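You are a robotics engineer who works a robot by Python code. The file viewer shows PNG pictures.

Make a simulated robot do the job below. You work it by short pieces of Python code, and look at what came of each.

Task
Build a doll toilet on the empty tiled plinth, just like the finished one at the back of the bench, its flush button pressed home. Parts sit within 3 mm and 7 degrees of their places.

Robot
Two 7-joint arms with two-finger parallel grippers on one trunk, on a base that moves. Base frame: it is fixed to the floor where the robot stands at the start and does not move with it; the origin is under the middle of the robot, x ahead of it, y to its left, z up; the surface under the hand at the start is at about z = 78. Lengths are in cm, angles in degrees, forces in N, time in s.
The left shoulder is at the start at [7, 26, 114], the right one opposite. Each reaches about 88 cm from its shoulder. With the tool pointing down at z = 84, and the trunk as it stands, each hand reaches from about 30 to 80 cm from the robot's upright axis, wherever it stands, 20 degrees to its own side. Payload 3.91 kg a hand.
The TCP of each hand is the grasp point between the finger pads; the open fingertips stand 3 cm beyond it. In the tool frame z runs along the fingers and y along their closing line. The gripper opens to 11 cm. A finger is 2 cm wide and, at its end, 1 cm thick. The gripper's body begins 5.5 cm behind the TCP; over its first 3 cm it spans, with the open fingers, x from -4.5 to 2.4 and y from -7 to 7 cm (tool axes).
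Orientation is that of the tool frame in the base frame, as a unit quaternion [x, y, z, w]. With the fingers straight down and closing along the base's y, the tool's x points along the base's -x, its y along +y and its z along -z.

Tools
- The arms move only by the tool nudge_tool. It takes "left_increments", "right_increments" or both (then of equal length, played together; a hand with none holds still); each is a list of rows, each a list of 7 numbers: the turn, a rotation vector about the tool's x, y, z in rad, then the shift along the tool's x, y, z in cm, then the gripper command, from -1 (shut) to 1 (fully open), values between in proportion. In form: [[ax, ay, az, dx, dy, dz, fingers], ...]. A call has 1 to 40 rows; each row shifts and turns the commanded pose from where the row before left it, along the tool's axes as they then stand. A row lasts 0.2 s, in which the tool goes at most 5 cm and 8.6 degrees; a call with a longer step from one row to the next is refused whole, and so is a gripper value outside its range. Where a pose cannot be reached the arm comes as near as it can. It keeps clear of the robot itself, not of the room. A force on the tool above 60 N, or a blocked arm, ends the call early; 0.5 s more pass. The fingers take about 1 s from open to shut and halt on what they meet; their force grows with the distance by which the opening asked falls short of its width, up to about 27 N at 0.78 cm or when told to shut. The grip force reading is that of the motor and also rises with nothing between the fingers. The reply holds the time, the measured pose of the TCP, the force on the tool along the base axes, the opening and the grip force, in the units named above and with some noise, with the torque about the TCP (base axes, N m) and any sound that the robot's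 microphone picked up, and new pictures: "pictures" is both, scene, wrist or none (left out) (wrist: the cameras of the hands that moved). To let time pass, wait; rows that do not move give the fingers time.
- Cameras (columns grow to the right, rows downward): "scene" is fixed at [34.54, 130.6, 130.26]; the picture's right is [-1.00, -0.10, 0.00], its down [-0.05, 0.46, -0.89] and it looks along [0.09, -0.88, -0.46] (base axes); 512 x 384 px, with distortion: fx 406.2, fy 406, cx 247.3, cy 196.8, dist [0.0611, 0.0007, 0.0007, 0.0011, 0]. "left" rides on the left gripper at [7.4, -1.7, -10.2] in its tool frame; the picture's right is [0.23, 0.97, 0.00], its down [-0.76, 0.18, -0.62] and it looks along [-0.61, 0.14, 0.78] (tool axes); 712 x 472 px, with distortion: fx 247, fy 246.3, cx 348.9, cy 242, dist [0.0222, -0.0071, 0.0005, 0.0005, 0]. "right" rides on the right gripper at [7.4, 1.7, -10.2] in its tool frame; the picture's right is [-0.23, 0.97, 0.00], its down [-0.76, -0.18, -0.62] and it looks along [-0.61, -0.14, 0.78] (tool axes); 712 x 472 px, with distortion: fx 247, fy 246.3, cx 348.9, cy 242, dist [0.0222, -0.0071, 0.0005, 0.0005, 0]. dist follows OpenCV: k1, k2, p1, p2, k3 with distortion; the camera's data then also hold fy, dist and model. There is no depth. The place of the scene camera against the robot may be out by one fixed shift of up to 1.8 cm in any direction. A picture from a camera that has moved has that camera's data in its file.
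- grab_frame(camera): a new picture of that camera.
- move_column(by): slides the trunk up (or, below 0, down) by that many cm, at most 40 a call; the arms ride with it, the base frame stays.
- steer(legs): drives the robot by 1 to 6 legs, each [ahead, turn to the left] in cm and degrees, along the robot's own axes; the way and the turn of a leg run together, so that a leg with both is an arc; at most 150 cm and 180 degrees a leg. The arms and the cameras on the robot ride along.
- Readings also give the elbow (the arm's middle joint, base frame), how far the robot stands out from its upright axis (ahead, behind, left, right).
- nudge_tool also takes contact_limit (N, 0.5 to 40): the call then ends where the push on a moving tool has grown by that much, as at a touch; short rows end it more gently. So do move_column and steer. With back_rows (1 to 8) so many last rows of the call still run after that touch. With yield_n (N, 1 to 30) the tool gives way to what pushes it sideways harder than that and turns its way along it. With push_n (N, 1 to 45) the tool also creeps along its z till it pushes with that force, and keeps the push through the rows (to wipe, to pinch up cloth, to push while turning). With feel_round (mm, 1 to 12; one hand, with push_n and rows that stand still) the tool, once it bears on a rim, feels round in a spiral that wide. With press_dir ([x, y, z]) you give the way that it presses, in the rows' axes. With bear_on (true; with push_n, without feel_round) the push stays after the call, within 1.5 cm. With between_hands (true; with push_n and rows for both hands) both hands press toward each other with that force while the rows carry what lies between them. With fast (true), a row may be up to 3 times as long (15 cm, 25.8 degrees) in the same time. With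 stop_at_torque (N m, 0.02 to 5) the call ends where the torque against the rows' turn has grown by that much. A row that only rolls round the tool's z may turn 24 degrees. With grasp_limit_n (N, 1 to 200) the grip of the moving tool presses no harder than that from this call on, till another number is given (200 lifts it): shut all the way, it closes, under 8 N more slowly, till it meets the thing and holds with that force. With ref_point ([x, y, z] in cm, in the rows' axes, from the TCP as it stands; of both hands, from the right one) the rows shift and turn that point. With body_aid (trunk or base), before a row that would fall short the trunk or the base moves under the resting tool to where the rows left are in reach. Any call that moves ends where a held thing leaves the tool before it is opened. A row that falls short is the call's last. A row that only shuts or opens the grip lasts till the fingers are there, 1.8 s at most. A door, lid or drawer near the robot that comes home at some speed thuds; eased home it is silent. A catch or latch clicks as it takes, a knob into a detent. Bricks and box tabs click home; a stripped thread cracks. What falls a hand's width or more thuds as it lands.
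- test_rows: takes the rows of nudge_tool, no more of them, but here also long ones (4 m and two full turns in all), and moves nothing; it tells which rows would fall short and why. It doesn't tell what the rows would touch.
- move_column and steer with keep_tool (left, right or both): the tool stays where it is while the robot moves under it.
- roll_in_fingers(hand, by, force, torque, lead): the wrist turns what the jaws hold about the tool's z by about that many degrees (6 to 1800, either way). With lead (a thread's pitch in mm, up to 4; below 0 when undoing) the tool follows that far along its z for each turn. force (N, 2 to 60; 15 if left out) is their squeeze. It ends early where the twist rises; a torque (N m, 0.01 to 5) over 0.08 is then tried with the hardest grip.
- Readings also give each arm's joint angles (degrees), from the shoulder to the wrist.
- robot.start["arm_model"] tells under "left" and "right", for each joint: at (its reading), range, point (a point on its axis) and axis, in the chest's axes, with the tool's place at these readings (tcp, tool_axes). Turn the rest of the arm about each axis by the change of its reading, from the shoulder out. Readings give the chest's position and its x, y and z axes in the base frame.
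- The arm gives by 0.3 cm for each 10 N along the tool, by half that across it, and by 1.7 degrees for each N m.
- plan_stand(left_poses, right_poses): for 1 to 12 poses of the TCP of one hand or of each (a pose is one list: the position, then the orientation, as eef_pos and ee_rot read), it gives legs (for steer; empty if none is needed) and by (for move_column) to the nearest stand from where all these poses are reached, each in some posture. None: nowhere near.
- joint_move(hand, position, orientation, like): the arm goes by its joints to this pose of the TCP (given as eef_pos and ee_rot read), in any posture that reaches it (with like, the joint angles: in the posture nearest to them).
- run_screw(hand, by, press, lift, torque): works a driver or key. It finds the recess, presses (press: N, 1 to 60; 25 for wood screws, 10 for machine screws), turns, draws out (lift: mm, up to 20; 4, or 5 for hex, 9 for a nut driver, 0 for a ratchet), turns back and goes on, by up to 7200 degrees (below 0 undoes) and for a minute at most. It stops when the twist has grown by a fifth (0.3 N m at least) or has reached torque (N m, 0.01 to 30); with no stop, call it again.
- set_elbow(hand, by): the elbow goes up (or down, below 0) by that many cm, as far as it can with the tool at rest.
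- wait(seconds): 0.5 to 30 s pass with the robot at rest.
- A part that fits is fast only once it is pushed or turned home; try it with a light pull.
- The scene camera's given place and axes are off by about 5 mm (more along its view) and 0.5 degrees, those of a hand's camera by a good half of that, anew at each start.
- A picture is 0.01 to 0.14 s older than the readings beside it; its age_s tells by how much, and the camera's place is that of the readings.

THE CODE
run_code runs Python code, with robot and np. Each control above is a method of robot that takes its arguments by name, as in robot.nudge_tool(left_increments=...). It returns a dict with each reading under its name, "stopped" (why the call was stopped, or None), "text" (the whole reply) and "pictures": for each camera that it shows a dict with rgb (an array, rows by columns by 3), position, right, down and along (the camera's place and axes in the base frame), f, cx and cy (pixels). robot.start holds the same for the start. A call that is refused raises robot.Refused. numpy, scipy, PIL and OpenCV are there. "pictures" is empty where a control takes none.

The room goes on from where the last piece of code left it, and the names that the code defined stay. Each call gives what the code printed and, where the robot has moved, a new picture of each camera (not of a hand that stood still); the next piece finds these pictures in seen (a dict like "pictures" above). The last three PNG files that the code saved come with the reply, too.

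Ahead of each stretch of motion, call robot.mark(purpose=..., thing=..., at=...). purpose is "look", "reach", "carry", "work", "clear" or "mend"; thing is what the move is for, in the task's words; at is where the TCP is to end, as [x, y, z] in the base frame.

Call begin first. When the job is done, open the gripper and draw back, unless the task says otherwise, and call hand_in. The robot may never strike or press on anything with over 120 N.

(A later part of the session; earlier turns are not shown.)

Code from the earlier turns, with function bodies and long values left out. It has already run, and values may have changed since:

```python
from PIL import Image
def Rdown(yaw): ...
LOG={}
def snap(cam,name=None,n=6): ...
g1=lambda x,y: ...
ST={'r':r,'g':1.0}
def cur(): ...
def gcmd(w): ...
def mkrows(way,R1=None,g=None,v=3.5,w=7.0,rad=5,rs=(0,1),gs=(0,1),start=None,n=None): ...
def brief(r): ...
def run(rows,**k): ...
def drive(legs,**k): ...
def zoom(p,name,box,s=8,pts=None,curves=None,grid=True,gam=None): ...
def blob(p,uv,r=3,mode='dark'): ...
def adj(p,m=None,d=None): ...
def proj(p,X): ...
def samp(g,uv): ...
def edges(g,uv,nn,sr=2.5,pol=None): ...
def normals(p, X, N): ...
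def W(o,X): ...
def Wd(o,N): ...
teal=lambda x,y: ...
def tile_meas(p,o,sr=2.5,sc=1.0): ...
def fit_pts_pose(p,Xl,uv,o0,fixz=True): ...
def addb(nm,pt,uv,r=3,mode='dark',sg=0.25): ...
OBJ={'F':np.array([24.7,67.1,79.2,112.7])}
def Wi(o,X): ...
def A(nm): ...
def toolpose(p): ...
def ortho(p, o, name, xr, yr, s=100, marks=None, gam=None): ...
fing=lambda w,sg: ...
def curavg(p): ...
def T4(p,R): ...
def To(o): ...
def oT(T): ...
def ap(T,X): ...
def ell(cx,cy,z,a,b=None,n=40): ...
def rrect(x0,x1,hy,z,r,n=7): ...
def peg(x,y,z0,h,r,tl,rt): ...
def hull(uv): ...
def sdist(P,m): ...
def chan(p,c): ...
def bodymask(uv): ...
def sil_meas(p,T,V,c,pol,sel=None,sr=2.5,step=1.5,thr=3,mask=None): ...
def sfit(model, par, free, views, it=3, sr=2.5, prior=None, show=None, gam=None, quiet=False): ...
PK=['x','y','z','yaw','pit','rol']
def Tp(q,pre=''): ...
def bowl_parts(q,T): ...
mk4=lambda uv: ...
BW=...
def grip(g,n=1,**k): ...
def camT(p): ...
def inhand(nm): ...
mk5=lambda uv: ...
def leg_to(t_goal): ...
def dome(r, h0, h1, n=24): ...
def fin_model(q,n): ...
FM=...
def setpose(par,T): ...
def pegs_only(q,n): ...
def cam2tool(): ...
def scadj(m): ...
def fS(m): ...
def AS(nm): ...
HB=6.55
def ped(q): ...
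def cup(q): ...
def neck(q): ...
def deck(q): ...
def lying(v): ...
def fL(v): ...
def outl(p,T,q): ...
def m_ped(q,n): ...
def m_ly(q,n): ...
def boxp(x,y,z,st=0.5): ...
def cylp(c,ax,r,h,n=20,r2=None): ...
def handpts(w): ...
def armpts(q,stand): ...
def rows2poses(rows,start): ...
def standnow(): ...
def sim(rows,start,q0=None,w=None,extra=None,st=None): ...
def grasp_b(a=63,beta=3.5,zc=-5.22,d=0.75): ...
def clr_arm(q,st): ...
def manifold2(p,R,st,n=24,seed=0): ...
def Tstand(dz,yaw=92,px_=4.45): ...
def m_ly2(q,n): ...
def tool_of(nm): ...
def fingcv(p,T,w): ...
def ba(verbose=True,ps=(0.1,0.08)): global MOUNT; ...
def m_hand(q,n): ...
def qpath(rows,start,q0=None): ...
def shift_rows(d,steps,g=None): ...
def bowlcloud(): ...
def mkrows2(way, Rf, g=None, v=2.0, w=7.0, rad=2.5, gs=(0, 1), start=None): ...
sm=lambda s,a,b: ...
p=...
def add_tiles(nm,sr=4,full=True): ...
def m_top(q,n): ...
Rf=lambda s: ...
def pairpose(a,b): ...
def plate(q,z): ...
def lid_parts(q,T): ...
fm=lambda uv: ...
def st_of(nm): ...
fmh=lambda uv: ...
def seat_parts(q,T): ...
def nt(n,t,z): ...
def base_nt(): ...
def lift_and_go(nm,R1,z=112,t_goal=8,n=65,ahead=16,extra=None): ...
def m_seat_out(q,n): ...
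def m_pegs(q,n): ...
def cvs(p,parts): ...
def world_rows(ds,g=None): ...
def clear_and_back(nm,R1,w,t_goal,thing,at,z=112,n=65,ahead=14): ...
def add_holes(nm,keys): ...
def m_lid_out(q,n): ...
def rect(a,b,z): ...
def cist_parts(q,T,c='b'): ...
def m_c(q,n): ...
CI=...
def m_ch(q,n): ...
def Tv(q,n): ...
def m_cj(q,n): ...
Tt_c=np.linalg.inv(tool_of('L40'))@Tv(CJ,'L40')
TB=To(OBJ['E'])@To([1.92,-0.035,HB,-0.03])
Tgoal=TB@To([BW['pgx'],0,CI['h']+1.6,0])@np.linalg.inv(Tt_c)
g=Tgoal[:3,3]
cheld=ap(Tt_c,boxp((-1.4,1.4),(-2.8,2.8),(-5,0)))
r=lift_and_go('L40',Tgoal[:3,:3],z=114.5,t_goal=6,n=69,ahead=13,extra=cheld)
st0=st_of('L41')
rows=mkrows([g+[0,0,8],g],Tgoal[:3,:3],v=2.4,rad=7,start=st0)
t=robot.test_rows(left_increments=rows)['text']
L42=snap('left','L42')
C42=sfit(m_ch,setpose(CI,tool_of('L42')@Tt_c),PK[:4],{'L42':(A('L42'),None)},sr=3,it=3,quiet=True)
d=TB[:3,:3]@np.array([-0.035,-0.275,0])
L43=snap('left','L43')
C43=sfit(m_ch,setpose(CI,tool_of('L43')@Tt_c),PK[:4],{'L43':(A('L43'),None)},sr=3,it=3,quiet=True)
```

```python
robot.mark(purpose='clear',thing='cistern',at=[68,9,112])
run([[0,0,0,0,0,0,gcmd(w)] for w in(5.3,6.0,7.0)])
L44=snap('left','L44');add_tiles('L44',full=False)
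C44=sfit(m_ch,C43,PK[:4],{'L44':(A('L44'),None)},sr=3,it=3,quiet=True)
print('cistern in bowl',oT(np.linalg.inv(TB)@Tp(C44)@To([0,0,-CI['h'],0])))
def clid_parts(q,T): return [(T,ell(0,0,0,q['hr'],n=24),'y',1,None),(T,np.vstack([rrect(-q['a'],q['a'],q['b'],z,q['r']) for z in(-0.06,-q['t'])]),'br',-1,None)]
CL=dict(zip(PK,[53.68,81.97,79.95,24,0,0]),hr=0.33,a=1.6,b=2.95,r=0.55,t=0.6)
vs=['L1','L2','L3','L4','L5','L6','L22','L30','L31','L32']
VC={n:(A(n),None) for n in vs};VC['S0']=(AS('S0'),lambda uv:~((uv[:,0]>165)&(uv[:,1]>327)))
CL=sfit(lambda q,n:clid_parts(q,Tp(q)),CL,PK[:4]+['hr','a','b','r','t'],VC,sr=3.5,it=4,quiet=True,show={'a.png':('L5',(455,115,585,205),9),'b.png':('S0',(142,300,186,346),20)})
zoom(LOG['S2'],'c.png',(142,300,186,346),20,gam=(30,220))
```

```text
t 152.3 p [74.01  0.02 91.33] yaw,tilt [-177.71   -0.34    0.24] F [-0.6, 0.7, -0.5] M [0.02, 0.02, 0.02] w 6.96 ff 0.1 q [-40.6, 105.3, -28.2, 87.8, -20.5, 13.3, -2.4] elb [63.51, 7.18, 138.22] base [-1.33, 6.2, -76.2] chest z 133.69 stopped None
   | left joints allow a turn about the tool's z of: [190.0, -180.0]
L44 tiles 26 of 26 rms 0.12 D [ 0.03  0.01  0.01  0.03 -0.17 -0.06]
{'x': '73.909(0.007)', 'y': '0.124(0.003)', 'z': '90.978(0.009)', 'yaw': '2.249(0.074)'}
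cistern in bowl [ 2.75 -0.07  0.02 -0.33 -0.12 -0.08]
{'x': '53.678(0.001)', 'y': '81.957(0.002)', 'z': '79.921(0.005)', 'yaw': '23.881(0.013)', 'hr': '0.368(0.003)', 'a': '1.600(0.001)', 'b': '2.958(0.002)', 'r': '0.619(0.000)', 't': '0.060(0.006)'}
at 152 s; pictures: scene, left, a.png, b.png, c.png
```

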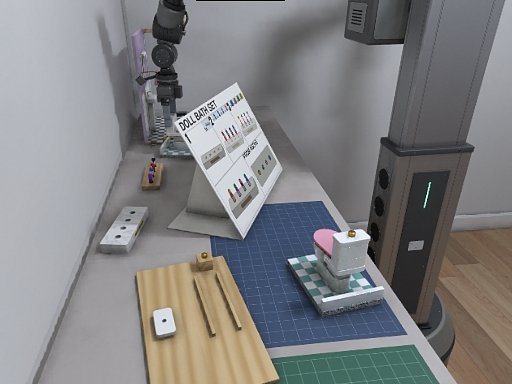

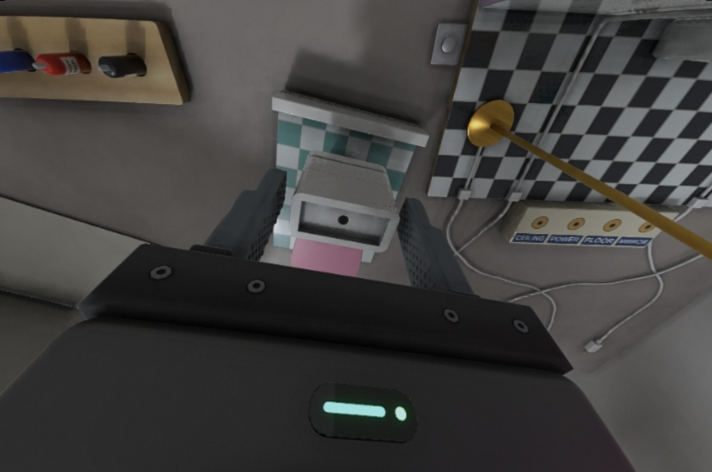

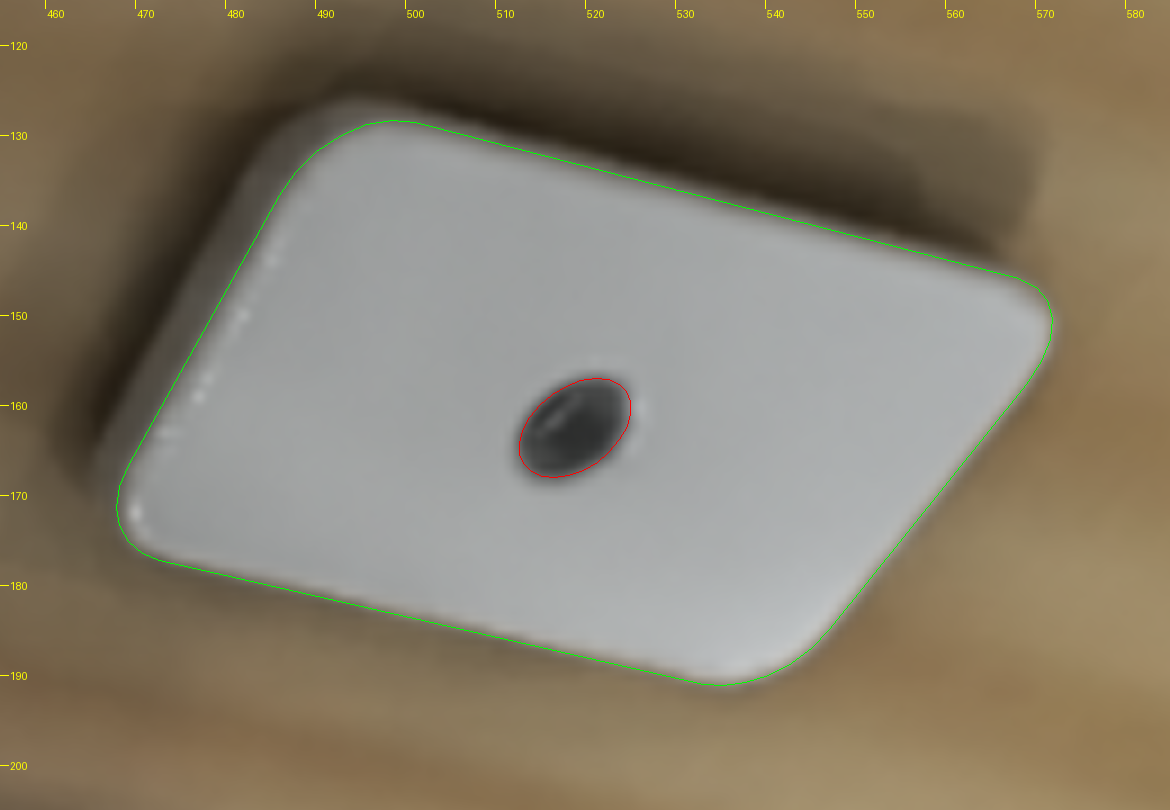

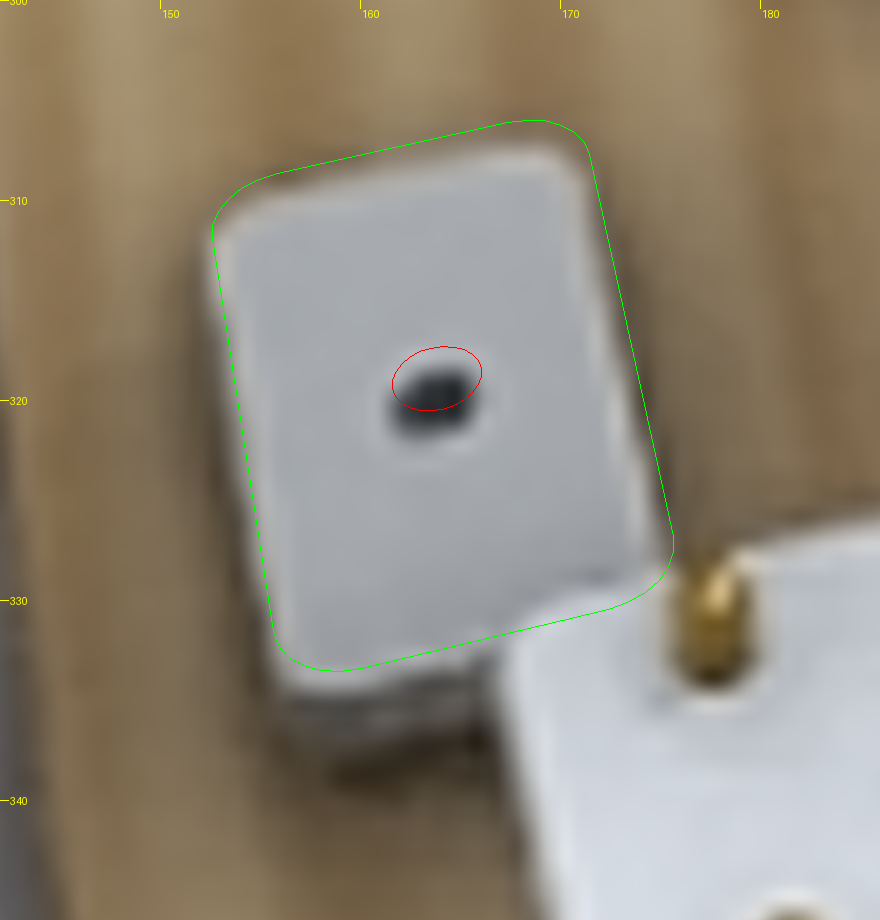

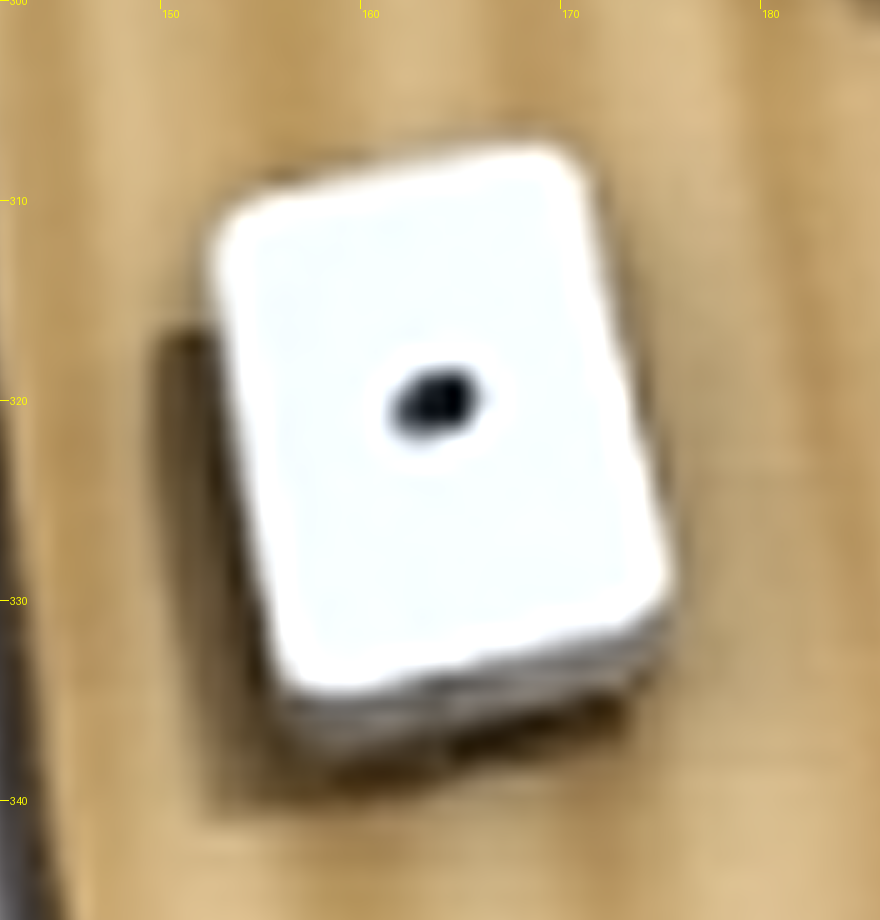

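```python
CL['t']=0.78
Gk=T4([0,0,2.15],Rdown(180));Ts=Tp(CL)@Gk
clear_and_back('L44',Ts[:3,:3],7.5,71,'cistern lid',Ts[:3,3],n=69,ahead=12)
L45=snap('left','L45');add_holes('L45',['clid'])
st0=curavg(L45)
rows=mkrows([Ts[:3,3]+[0,0,15],Ts[:3,3]+[0,0,5.5]],Ts[:3,:3],v=3.5,rad=8,start=st0)
t=robot.test_rows(left_increments=rows)['text'];print(t);sim(rows,st0);assert t.startswith('every')
run(rows);L46=snap('left','L46');add_holes('L46',['clid']);ba(False)
def m_k(q,n): 
    T=Tp(q);return [(T,ell(0,0,0,q['hr'],n=24),'y',1,None),(T,rrect(-q['a'],q['a'],q['b'],-0.06,q['r']),'b',-1,None)]
K46=sfit(m_k,CL,PK[:4],{'L46':(A('L46'),None)},sr=3,it=3,show={'a.png':('L46',(260,90,440,230),7)})
zoom(LOG['L44u'],'b.png',(330,10,480,170),6)
```

```text
n 9 q [ -1. 135. -78. 114.  -8.  22.  16.] margin 12 {'body-lamp': (3.2, 0), 'fing-lamp': (4.2, 0)}
every row is in reach
t 154.7 p [ 68.52  10.15 111.85] yaw,tilt [-155.87    0.     -0.  ] F [0.1, -0.6, -0.5] M [-0.02, -0.01, 0.02] w 7.49 ff 0.1 q [0.0, 135.2, -77.2, 114.1, -9.6, 21.4, 15.7] elb [53.84, 12.2, 158.19] base [-1.33, 6.2, -76.2] chest z 133.73 stopped None
   | left joints allow a turn about the tool's z of: [200.0, -160.0]
t 158.4 p [ 52.82  72.7  111.92] yaw,tilt [-155.76   -0.11    0.02] F [1.5, -0.1, -0.4] M [0.0, 0.02, -0.03] w 7.49 ff 0.2 q [0.0, 135.2, -77.1, 114.2, -9.6, 21.3, 15.7] elb [38.3, 74.43, 158.44] base [-16.62, 68.59, -75.7] chest z 133.67 stopped None
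clid [-1.3 -0.5] 
every row is in reach
n 10 q [   6.   99. -101.   90.    4.    9.    9.] margin 13 {}
t 160.9 p [53.6  81.98 87.54] yaw,tilt [-156.1    -0.14   -0.09] F [-0.5, 0.3, 0.4] M [0.0, 0.01, 0.01] w 7.49 ff 0.1 q [6.2, 99.2, -100.5, 90.4, 4.4, 8.6, 8.6] elb [46.81, 78.22, 136.61] base [-16.61, 68.58, -75.7] chest z 133.63 stopped None
   | left joints allow a turn about the tool's z of: [180.0, -170.0]
clid [-0.2  0.9] 
   L46 0 21 med 0.13 sd 0.16
   L46 1 149 med -0.05 sd 0.18
{'x': '53.603(0.006)', 'y': '81.916(0.005)', 'z': '79.797(0.018)', 'yaw': '23.968(0.101)'}
at 161 s; pictures: scene, right, left, a.png, b.png
```

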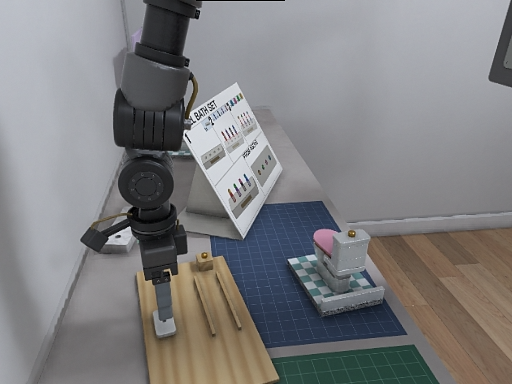

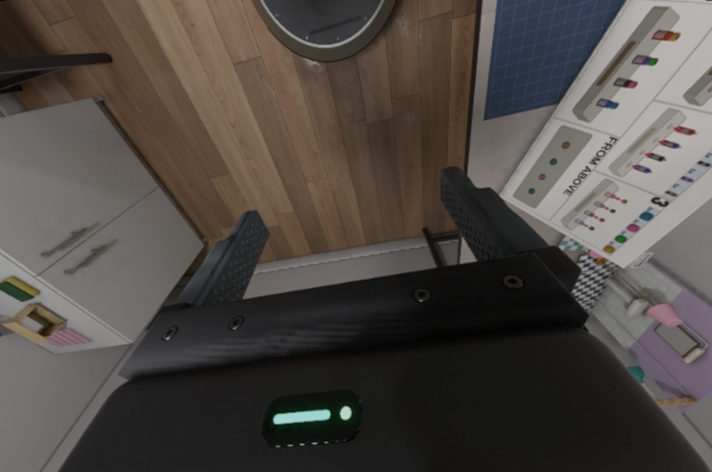

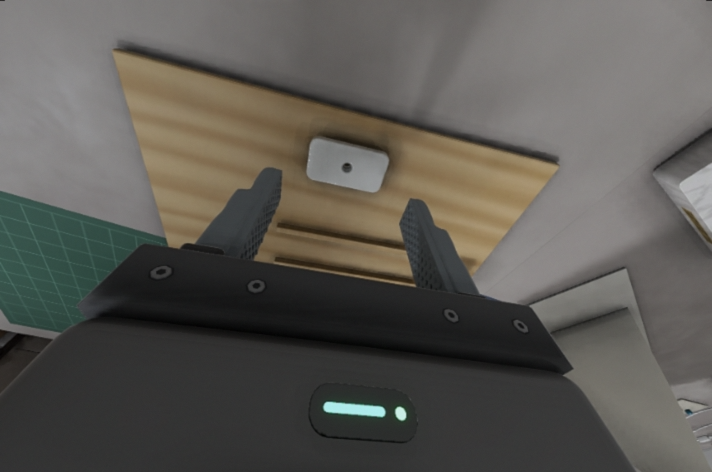

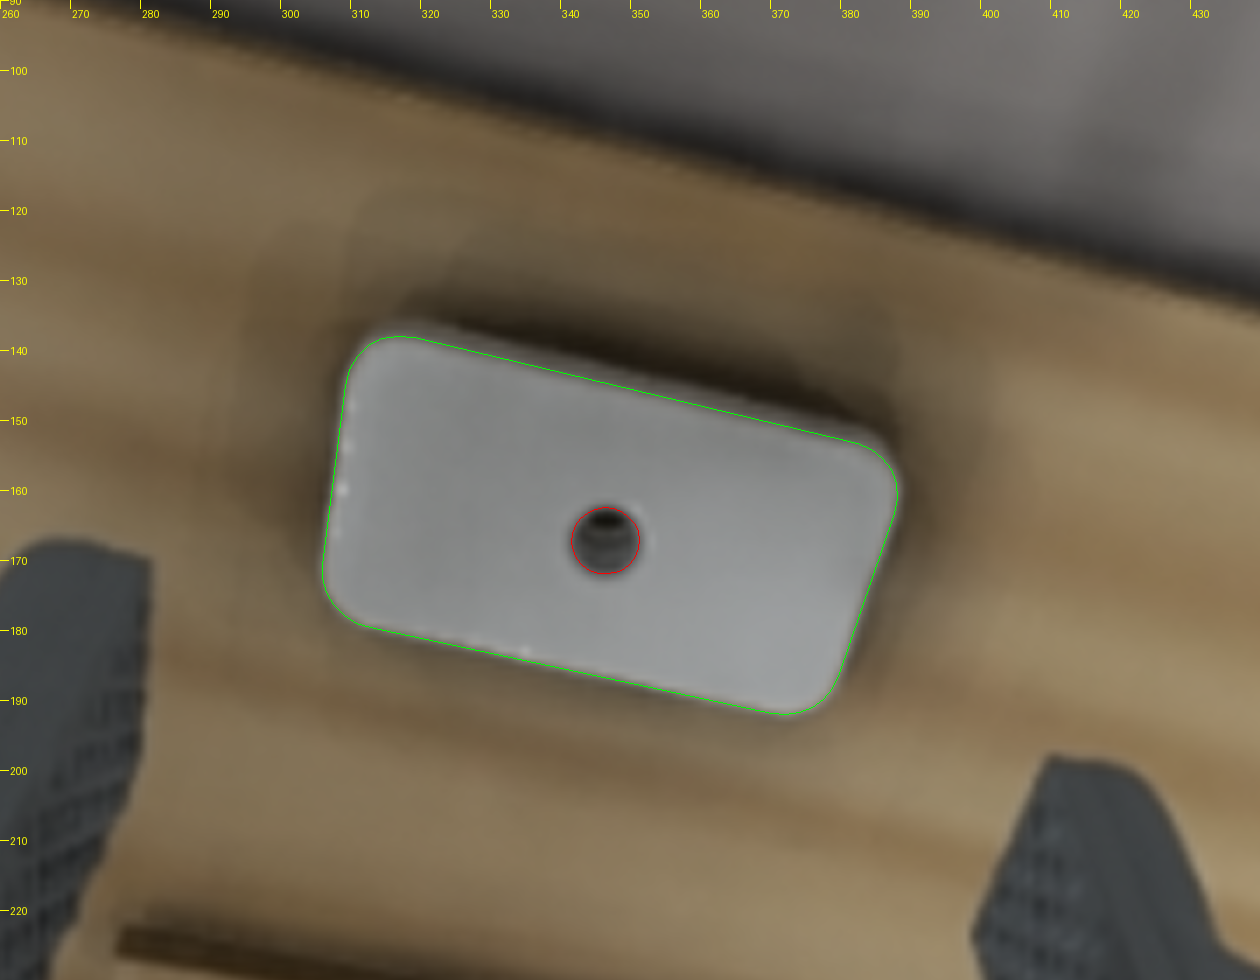

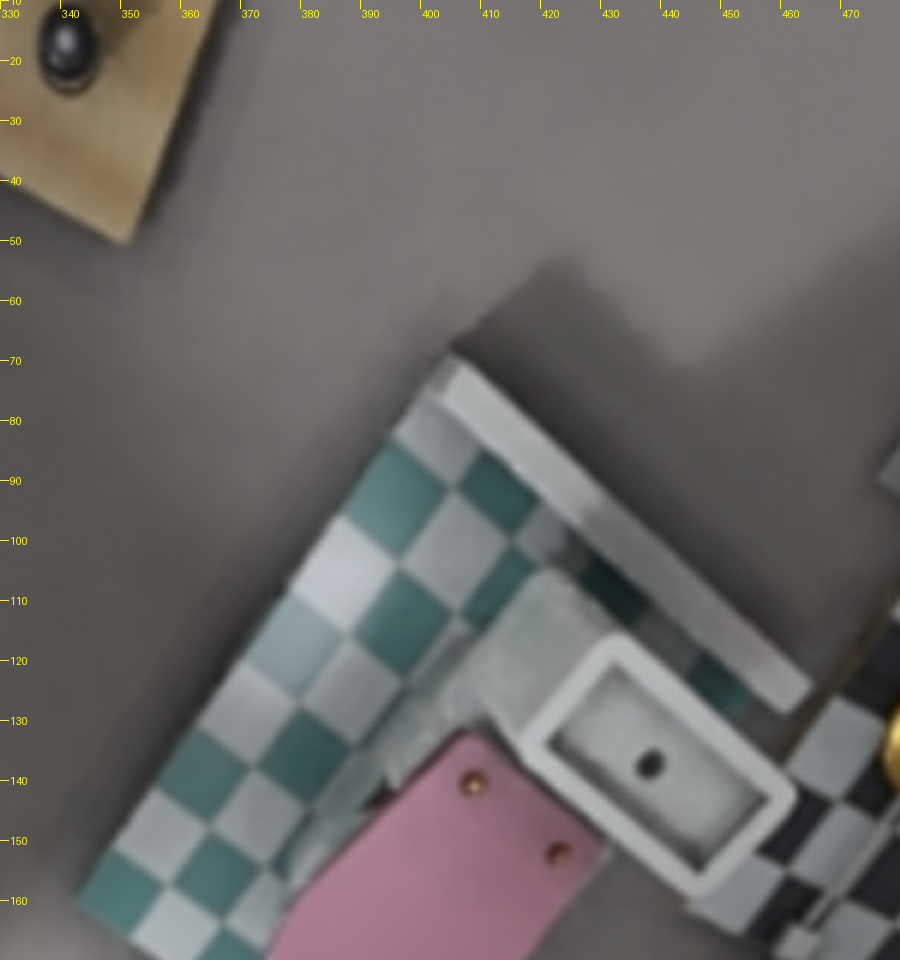

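```python
K46=sfit(m_k,dict(CL,z=79.88),['x','y','yaw'],{'L46':(A('L46'),None)},sr=3,it=3,quiet=True)
Ts=Tp(K46)@Gk
rows=mkrows([Ts[:3,3]+[0,0,3],Ts[:3,3]],Ts[:3,:3],g=gcmd(7.0),v=1.5,start=st_of('L46'))
run(rows+[[0,0,0,0,0,0,gcmd(w)] for w in(6.7,6.2,5.6)]+[[0,0,0,0,0,0,-1.0]])
L47=snap('left','L47')
def m_kh(q,n): 
    T=Tp(q);return [(T,ell(0,0,0,q['hr'],n=24),'y',1,None),(T,rrect(-q['a'],q['a'],q['b'],-0.06,q['r']),'b',-1,None)]
K47=sfit(m_kh,setpose(CL,tool_of('L47')@np.linalg.inv(Gk)),PK[:4],{'L47':(A('L47'),None)},sr=4,it=5,show={'a.png':('L47',(260,130,440,270),7)})
Tt_k=np.linalg.inv(tool_of('L47'))@Tp(K47);print(np.linalg.inv(Tt_k)[:3,3],tool_of('L47')[:3,3])
```

```text
{'x': '53.630(0.003)', 'y': '81.932(0.003)', 'yaw': '23.984(0.113)'}
t 164.0 p [53.72 82.06 82.11] yaw,tilt [-156.1    -0.2     0.16] F [0.8, -0.1, 1.5] M [-0.01, 0.0, 0.0] w 5.79 ff 26.8 q [5.4, 90.7, -101.2, 81.9, 5.7, 8.6, 10.4] elb [46.62, 77.68, 130.94] base [-16.61, 68.58, -75.7] chest z 133.63 stopped None
   | left joints allow a turn about the tool's z of: [180.0, -160.0]
   L47 0 25 med 0.38 sd 0.42
   L47 1 183 med 0.01 sd 0.38
{'x': '53.678(0.006)', 'y': '81.924(0.006)', 'z': '79.961(0.012)', 'yaw': '23.712(0.077)'}
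[ 0.11 -0.    2.18] [53.78 81.96 82.14]
at 164 s; pictures: scene, left, a.png
```

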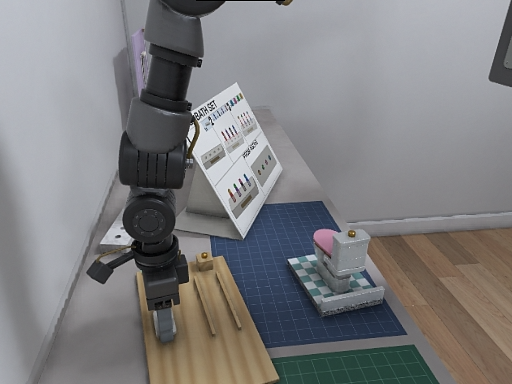

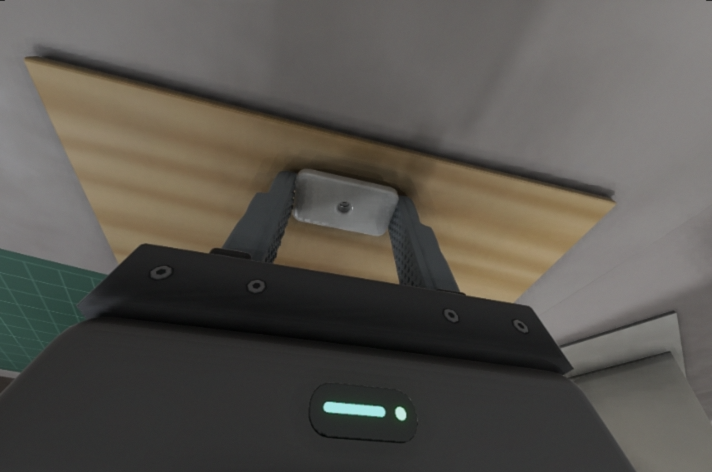

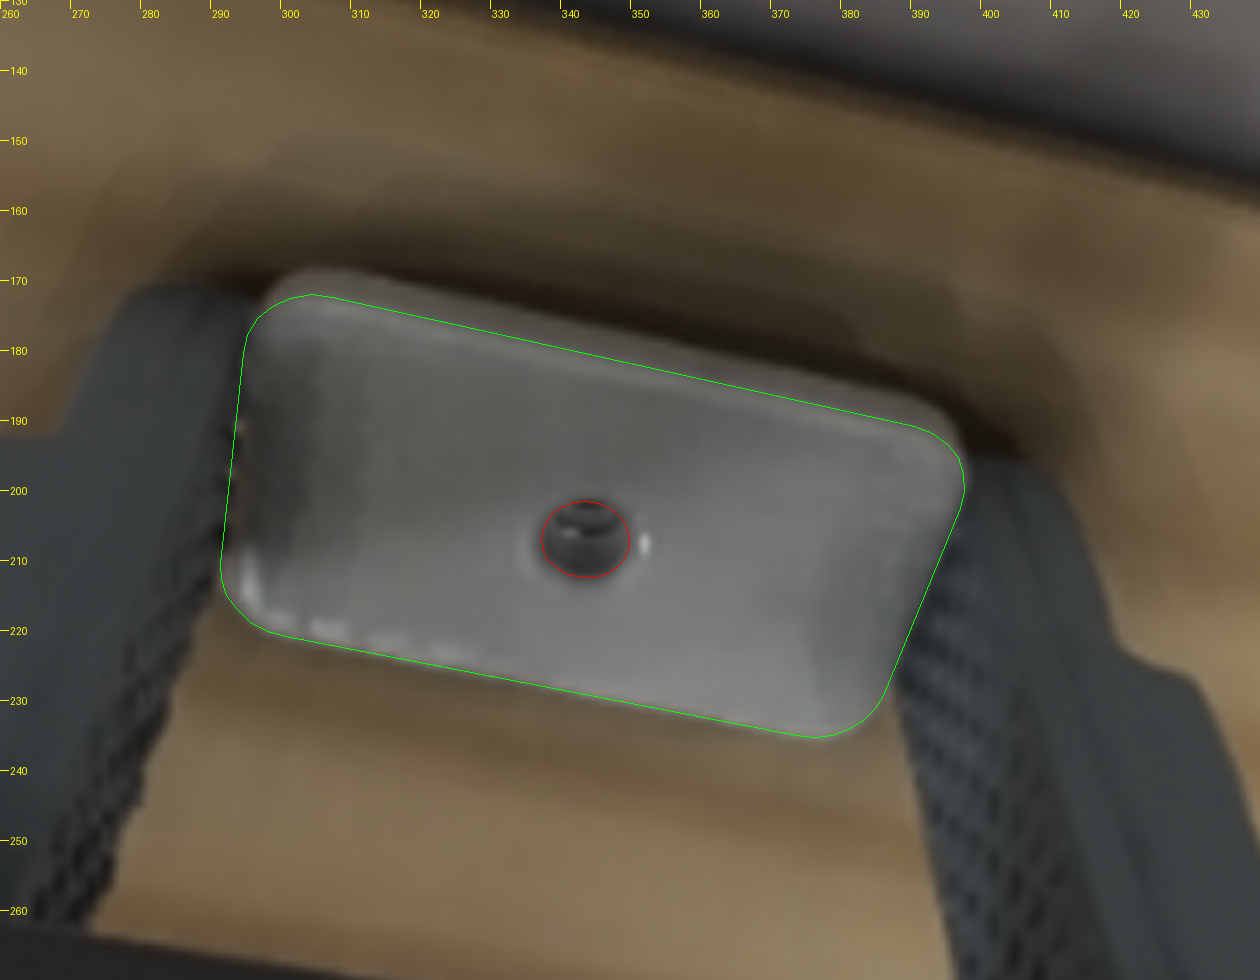

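```python
import inspect
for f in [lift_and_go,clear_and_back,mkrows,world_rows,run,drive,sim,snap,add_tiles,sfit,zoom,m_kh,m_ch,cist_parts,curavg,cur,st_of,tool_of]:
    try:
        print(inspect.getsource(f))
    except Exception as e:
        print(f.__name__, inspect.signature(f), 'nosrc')
print(CL,CI,Tt_k)
print(C44)
```

```text
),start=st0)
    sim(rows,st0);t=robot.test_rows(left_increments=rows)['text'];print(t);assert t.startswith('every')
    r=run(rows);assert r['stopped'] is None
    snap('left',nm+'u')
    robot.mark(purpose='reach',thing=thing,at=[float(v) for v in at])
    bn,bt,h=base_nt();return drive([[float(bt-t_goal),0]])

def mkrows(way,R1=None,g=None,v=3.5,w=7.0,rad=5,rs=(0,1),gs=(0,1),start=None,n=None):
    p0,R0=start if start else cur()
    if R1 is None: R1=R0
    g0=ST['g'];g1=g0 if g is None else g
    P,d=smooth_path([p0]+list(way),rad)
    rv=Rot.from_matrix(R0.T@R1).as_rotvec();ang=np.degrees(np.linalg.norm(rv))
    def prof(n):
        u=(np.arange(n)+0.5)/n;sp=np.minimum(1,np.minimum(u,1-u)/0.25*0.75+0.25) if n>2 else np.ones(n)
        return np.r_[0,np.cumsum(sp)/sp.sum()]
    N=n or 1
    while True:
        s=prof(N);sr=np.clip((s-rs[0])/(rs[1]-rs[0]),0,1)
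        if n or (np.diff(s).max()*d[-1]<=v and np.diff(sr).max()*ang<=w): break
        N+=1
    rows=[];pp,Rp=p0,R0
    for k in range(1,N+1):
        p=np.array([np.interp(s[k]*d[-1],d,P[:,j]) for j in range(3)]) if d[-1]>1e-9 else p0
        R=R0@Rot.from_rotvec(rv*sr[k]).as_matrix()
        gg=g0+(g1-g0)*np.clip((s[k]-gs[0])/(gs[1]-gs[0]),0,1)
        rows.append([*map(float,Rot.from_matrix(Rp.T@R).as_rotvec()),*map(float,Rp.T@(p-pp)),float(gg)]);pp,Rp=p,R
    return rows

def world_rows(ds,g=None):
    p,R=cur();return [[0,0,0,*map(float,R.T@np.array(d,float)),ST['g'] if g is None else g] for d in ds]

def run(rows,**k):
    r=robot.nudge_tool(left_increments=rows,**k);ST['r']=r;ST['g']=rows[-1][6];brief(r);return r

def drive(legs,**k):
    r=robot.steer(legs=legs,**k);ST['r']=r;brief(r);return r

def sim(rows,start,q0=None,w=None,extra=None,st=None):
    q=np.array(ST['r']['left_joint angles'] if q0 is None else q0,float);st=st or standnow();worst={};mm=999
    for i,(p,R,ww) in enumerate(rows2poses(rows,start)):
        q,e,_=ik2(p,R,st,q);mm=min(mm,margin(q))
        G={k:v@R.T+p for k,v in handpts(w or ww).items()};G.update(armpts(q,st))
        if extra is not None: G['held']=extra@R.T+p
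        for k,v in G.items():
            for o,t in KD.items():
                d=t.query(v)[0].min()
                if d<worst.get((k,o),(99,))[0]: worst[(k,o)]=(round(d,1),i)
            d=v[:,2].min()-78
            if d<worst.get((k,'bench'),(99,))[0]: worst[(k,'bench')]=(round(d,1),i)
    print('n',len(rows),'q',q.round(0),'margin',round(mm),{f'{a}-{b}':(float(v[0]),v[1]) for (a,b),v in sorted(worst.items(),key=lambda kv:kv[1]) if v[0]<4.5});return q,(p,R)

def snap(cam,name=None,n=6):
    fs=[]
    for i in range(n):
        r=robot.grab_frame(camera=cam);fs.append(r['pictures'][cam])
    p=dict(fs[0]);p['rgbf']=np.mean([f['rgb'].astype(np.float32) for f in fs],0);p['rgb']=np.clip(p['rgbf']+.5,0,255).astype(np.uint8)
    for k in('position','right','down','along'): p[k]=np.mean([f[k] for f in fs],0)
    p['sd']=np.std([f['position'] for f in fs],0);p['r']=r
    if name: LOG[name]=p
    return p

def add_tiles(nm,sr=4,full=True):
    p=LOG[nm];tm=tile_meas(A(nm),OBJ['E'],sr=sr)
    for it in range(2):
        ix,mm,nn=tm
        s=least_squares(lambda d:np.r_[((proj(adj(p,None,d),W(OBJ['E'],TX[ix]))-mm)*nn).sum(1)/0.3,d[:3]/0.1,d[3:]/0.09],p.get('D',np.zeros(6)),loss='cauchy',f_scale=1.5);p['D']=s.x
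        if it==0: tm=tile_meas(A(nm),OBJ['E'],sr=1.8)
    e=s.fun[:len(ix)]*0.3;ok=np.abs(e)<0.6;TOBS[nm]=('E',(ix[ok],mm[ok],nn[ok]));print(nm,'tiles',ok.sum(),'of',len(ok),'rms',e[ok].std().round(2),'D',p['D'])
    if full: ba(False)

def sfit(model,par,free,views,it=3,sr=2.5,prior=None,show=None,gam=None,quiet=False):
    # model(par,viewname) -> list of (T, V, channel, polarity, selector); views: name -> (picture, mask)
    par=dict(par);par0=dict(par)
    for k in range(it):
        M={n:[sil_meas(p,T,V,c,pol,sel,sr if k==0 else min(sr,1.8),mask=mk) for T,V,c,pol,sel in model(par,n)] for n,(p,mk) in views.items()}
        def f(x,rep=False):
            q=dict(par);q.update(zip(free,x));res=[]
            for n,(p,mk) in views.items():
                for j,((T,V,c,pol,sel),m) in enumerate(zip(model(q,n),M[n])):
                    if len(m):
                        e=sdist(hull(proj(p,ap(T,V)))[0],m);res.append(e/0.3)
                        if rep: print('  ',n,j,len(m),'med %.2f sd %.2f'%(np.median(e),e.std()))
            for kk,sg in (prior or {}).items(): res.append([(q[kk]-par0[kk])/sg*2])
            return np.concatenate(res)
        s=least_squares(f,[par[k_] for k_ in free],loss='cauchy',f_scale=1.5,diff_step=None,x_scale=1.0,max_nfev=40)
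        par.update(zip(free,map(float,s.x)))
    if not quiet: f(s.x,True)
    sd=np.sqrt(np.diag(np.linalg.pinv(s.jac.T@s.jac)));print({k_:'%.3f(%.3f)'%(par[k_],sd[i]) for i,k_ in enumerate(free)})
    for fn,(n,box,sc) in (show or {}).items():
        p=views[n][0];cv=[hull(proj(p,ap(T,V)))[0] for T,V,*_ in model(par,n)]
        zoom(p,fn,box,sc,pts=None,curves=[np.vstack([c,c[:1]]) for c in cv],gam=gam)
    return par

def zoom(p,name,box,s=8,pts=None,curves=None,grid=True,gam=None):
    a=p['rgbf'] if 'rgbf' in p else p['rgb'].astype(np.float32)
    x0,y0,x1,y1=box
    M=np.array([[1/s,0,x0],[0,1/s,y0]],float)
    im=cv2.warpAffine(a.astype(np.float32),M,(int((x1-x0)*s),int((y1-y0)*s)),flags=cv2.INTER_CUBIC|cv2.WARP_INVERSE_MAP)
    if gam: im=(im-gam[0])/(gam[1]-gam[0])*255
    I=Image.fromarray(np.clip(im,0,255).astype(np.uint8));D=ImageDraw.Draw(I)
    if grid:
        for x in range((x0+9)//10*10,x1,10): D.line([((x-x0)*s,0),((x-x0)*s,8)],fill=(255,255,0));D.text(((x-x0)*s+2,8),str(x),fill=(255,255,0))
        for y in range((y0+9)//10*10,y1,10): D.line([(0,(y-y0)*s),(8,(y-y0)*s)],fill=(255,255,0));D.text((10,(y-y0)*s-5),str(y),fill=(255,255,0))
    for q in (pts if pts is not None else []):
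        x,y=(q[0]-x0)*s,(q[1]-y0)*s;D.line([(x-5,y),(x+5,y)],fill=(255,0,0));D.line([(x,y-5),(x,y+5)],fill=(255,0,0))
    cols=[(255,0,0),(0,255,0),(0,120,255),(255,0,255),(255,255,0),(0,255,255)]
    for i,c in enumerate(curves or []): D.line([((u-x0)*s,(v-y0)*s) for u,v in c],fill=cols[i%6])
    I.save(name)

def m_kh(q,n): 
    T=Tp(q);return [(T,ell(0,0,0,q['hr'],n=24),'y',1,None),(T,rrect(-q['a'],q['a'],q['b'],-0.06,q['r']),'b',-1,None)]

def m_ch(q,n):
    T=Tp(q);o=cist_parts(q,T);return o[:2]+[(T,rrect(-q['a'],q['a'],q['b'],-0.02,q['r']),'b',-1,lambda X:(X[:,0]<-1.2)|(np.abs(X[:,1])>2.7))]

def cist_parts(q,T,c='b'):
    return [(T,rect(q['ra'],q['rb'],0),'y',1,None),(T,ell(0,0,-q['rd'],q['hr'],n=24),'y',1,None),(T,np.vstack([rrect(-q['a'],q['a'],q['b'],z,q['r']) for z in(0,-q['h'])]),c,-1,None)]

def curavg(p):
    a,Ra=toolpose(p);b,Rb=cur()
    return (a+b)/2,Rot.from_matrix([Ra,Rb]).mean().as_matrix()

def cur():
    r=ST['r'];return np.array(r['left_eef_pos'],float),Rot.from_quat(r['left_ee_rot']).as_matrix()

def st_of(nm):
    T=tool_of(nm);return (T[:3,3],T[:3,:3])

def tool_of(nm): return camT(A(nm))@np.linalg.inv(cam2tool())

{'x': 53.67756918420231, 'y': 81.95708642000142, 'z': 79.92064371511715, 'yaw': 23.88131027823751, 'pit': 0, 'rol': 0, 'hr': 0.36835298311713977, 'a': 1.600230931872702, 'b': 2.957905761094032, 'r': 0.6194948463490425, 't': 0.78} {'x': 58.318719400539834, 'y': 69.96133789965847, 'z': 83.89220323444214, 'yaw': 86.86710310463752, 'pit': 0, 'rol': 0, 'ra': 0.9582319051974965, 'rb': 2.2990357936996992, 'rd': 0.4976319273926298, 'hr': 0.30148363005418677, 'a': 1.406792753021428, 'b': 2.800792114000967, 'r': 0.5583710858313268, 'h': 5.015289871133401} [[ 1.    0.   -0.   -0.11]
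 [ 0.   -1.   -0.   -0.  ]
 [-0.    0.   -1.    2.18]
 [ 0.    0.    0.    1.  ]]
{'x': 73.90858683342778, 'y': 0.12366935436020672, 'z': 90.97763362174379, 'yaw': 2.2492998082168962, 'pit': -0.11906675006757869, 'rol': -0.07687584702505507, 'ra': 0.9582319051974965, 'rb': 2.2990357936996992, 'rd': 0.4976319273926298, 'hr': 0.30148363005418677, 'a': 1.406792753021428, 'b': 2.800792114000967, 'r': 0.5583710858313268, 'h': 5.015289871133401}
at 164 s; pictures: none, as the robot has not moved
```

```python
import linecache
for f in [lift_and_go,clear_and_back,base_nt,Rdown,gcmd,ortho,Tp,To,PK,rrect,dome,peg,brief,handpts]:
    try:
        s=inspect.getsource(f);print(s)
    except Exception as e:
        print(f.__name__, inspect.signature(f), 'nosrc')
print(FM)
print(ST['g'],{k:v for k,v in ST['r'].items() if k not in('pictures','text')})
p=snap('left','tmp');Image.fromarray(p['rgb']).resize((1424,944)).save('a.png')
p=snap('scene','tmps');Image.fromarray(p['rgb']).resize((1024,768)).save('b.png')
```

```text
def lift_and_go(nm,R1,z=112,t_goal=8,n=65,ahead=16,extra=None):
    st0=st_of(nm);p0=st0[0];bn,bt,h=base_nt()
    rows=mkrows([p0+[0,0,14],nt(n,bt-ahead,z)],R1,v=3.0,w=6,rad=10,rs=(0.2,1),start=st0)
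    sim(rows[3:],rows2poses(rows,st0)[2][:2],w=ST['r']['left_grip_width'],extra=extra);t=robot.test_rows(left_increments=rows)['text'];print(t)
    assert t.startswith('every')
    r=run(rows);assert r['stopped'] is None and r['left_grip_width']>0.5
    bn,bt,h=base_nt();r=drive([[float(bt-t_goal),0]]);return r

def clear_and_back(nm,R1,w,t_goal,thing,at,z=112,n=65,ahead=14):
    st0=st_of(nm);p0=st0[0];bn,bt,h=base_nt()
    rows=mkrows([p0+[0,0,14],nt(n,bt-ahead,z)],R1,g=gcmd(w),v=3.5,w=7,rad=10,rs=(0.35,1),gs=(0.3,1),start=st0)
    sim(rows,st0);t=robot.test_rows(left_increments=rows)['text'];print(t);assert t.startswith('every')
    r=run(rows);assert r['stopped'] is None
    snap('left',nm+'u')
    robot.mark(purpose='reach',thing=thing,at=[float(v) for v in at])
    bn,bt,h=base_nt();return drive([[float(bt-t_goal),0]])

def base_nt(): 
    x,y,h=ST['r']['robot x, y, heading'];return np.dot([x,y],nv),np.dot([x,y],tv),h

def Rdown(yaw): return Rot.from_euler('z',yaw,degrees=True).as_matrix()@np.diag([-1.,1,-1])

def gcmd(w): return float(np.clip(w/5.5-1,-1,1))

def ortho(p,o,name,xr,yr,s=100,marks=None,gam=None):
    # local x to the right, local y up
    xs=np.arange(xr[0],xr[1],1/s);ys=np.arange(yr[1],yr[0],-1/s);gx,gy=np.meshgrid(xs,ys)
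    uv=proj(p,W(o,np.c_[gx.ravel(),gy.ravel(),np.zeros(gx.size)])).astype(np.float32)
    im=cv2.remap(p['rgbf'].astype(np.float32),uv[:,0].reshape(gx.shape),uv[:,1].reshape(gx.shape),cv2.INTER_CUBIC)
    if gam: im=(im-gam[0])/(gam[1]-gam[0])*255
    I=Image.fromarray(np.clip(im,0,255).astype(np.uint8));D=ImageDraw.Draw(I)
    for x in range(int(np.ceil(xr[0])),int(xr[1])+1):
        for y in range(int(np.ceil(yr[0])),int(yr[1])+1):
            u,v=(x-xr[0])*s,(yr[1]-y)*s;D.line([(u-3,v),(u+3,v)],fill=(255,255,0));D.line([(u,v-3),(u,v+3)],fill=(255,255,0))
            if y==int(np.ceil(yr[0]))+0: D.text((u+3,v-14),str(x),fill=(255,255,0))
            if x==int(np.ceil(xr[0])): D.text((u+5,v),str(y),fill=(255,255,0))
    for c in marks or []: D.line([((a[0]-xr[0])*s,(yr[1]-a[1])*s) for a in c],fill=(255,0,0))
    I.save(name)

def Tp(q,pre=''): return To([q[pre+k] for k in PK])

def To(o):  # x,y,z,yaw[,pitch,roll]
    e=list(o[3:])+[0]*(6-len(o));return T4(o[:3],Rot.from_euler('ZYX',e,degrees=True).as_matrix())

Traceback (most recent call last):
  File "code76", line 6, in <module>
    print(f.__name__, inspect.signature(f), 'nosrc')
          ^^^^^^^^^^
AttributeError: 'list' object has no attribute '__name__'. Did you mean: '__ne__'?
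at 164 s; pictures: none, as the robot has not moved
```

```python
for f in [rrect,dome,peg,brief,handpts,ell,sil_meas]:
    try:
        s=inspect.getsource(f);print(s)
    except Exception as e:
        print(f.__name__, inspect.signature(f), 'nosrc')
print(FM)
print(ST['g'],{k:v for k,v in ST['r'].items() if k not in('pictures','text')})
p=snap('left','tmp');Image.fromarray(p['rgb']).resize((1424,944)).save('a.png')
p=snap('scene','tmps');Image.fromarray(p['rgb']).resize((1024,768)).save('b.png')
print(list(LOG))
```

```text
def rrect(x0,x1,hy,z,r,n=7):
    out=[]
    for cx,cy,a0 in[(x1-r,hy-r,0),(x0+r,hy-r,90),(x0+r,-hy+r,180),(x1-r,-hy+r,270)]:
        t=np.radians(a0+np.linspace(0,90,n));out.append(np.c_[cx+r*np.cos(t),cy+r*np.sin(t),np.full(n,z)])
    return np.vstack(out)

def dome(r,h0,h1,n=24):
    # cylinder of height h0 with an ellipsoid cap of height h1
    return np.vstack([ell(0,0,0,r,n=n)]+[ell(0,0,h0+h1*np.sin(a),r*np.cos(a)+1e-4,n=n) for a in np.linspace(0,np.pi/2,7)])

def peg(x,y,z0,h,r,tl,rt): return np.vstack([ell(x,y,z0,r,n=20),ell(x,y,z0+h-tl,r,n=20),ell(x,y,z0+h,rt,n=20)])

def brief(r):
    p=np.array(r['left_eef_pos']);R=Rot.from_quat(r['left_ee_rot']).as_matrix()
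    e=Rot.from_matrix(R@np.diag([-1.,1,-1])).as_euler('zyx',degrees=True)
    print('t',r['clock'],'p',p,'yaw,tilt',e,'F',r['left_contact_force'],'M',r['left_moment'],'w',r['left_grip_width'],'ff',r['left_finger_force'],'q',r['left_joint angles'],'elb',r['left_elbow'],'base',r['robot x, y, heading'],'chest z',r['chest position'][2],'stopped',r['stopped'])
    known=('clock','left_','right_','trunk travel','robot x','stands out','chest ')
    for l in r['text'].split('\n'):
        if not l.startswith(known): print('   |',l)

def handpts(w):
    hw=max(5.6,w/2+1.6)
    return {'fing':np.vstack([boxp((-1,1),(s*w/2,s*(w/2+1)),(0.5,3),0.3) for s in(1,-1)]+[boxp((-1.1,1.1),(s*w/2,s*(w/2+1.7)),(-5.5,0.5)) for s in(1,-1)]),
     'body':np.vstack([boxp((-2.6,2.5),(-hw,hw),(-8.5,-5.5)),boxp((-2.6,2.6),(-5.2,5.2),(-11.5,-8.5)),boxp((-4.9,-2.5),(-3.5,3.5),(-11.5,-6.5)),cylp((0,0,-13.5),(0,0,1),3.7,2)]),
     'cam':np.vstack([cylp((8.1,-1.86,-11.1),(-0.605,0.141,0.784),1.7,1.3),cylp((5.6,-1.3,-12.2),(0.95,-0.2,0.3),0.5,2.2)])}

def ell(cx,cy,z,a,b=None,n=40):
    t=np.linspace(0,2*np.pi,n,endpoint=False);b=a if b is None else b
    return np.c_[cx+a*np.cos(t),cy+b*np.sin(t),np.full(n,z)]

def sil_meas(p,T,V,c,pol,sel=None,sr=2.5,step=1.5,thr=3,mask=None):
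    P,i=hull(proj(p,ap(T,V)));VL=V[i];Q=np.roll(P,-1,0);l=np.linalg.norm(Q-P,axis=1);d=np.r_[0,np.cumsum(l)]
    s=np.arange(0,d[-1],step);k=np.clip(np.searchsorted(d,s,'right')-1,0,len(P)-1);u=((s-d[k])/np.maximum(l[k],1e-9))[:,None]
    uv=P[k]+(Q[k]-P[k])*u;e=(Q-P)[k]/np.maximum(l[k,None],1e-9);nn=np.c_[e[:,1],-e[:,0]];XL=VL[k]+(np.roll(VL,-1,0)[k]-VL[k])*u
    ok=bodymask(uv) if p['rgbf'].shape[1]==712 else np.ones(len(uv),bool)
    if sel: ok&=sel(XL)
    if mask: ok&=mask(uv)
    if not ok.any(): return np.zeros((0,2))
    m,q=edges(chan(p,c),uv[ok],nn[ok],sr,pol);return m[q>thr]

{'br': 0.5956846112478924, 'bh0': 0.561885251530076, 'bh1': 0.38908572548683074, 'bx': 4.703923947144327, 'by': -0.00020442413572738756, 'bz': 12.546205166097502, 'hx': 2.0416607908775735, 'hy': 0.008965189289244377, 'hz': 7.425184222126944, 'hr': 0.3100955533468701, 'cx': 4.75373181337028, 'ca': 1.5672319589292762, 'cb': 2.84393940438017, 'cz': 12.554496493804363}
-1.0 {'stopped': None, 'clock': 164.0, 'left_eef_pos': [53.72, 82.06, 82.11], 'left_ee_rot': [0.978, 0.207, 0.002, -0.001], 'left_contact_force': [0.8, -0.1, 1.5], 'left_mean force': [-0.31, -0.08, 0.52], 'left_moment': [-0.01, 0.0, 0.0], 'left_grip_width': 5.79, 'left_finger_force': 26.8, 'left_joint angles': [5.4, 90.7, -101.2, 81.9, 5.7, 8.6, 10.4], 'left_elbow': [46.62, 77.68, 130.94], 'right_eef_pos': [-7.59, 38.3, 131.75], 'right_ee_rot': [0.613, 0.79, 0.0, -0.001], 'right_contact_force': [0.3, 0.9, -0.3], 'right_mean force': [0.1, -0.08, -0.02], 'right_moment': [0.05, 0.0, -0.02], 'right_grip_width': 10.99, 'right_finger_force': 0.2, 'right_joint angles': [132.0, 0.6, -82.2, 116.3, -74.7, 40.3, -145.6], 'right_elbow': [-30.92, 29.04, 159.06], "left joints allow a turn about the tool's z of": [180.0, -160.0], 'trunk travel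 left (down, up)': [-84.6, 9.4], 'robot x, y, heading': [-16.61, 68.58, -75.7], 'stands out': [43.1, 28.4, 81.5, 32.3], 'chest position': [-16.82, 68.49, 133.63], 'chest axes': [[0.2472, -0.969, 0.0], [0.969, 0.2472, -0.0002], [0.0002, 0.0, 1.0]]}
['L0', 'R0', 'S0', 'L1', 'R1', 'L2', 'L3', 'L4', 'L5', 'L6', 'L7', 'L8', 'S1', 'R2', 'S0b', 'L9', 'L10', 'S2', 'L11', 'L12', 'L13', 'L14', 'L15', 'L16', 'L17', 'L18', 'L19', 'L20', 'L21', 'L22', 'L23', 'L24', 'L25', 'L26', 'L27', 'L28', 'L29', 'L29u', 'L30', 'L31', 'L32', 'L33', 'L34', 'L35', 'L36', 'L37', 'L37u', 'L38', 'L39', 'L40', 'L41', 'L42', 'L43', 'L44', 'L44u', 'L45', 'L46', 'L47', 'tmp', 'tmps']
at 164 s; pictures: a.png, b.png
```

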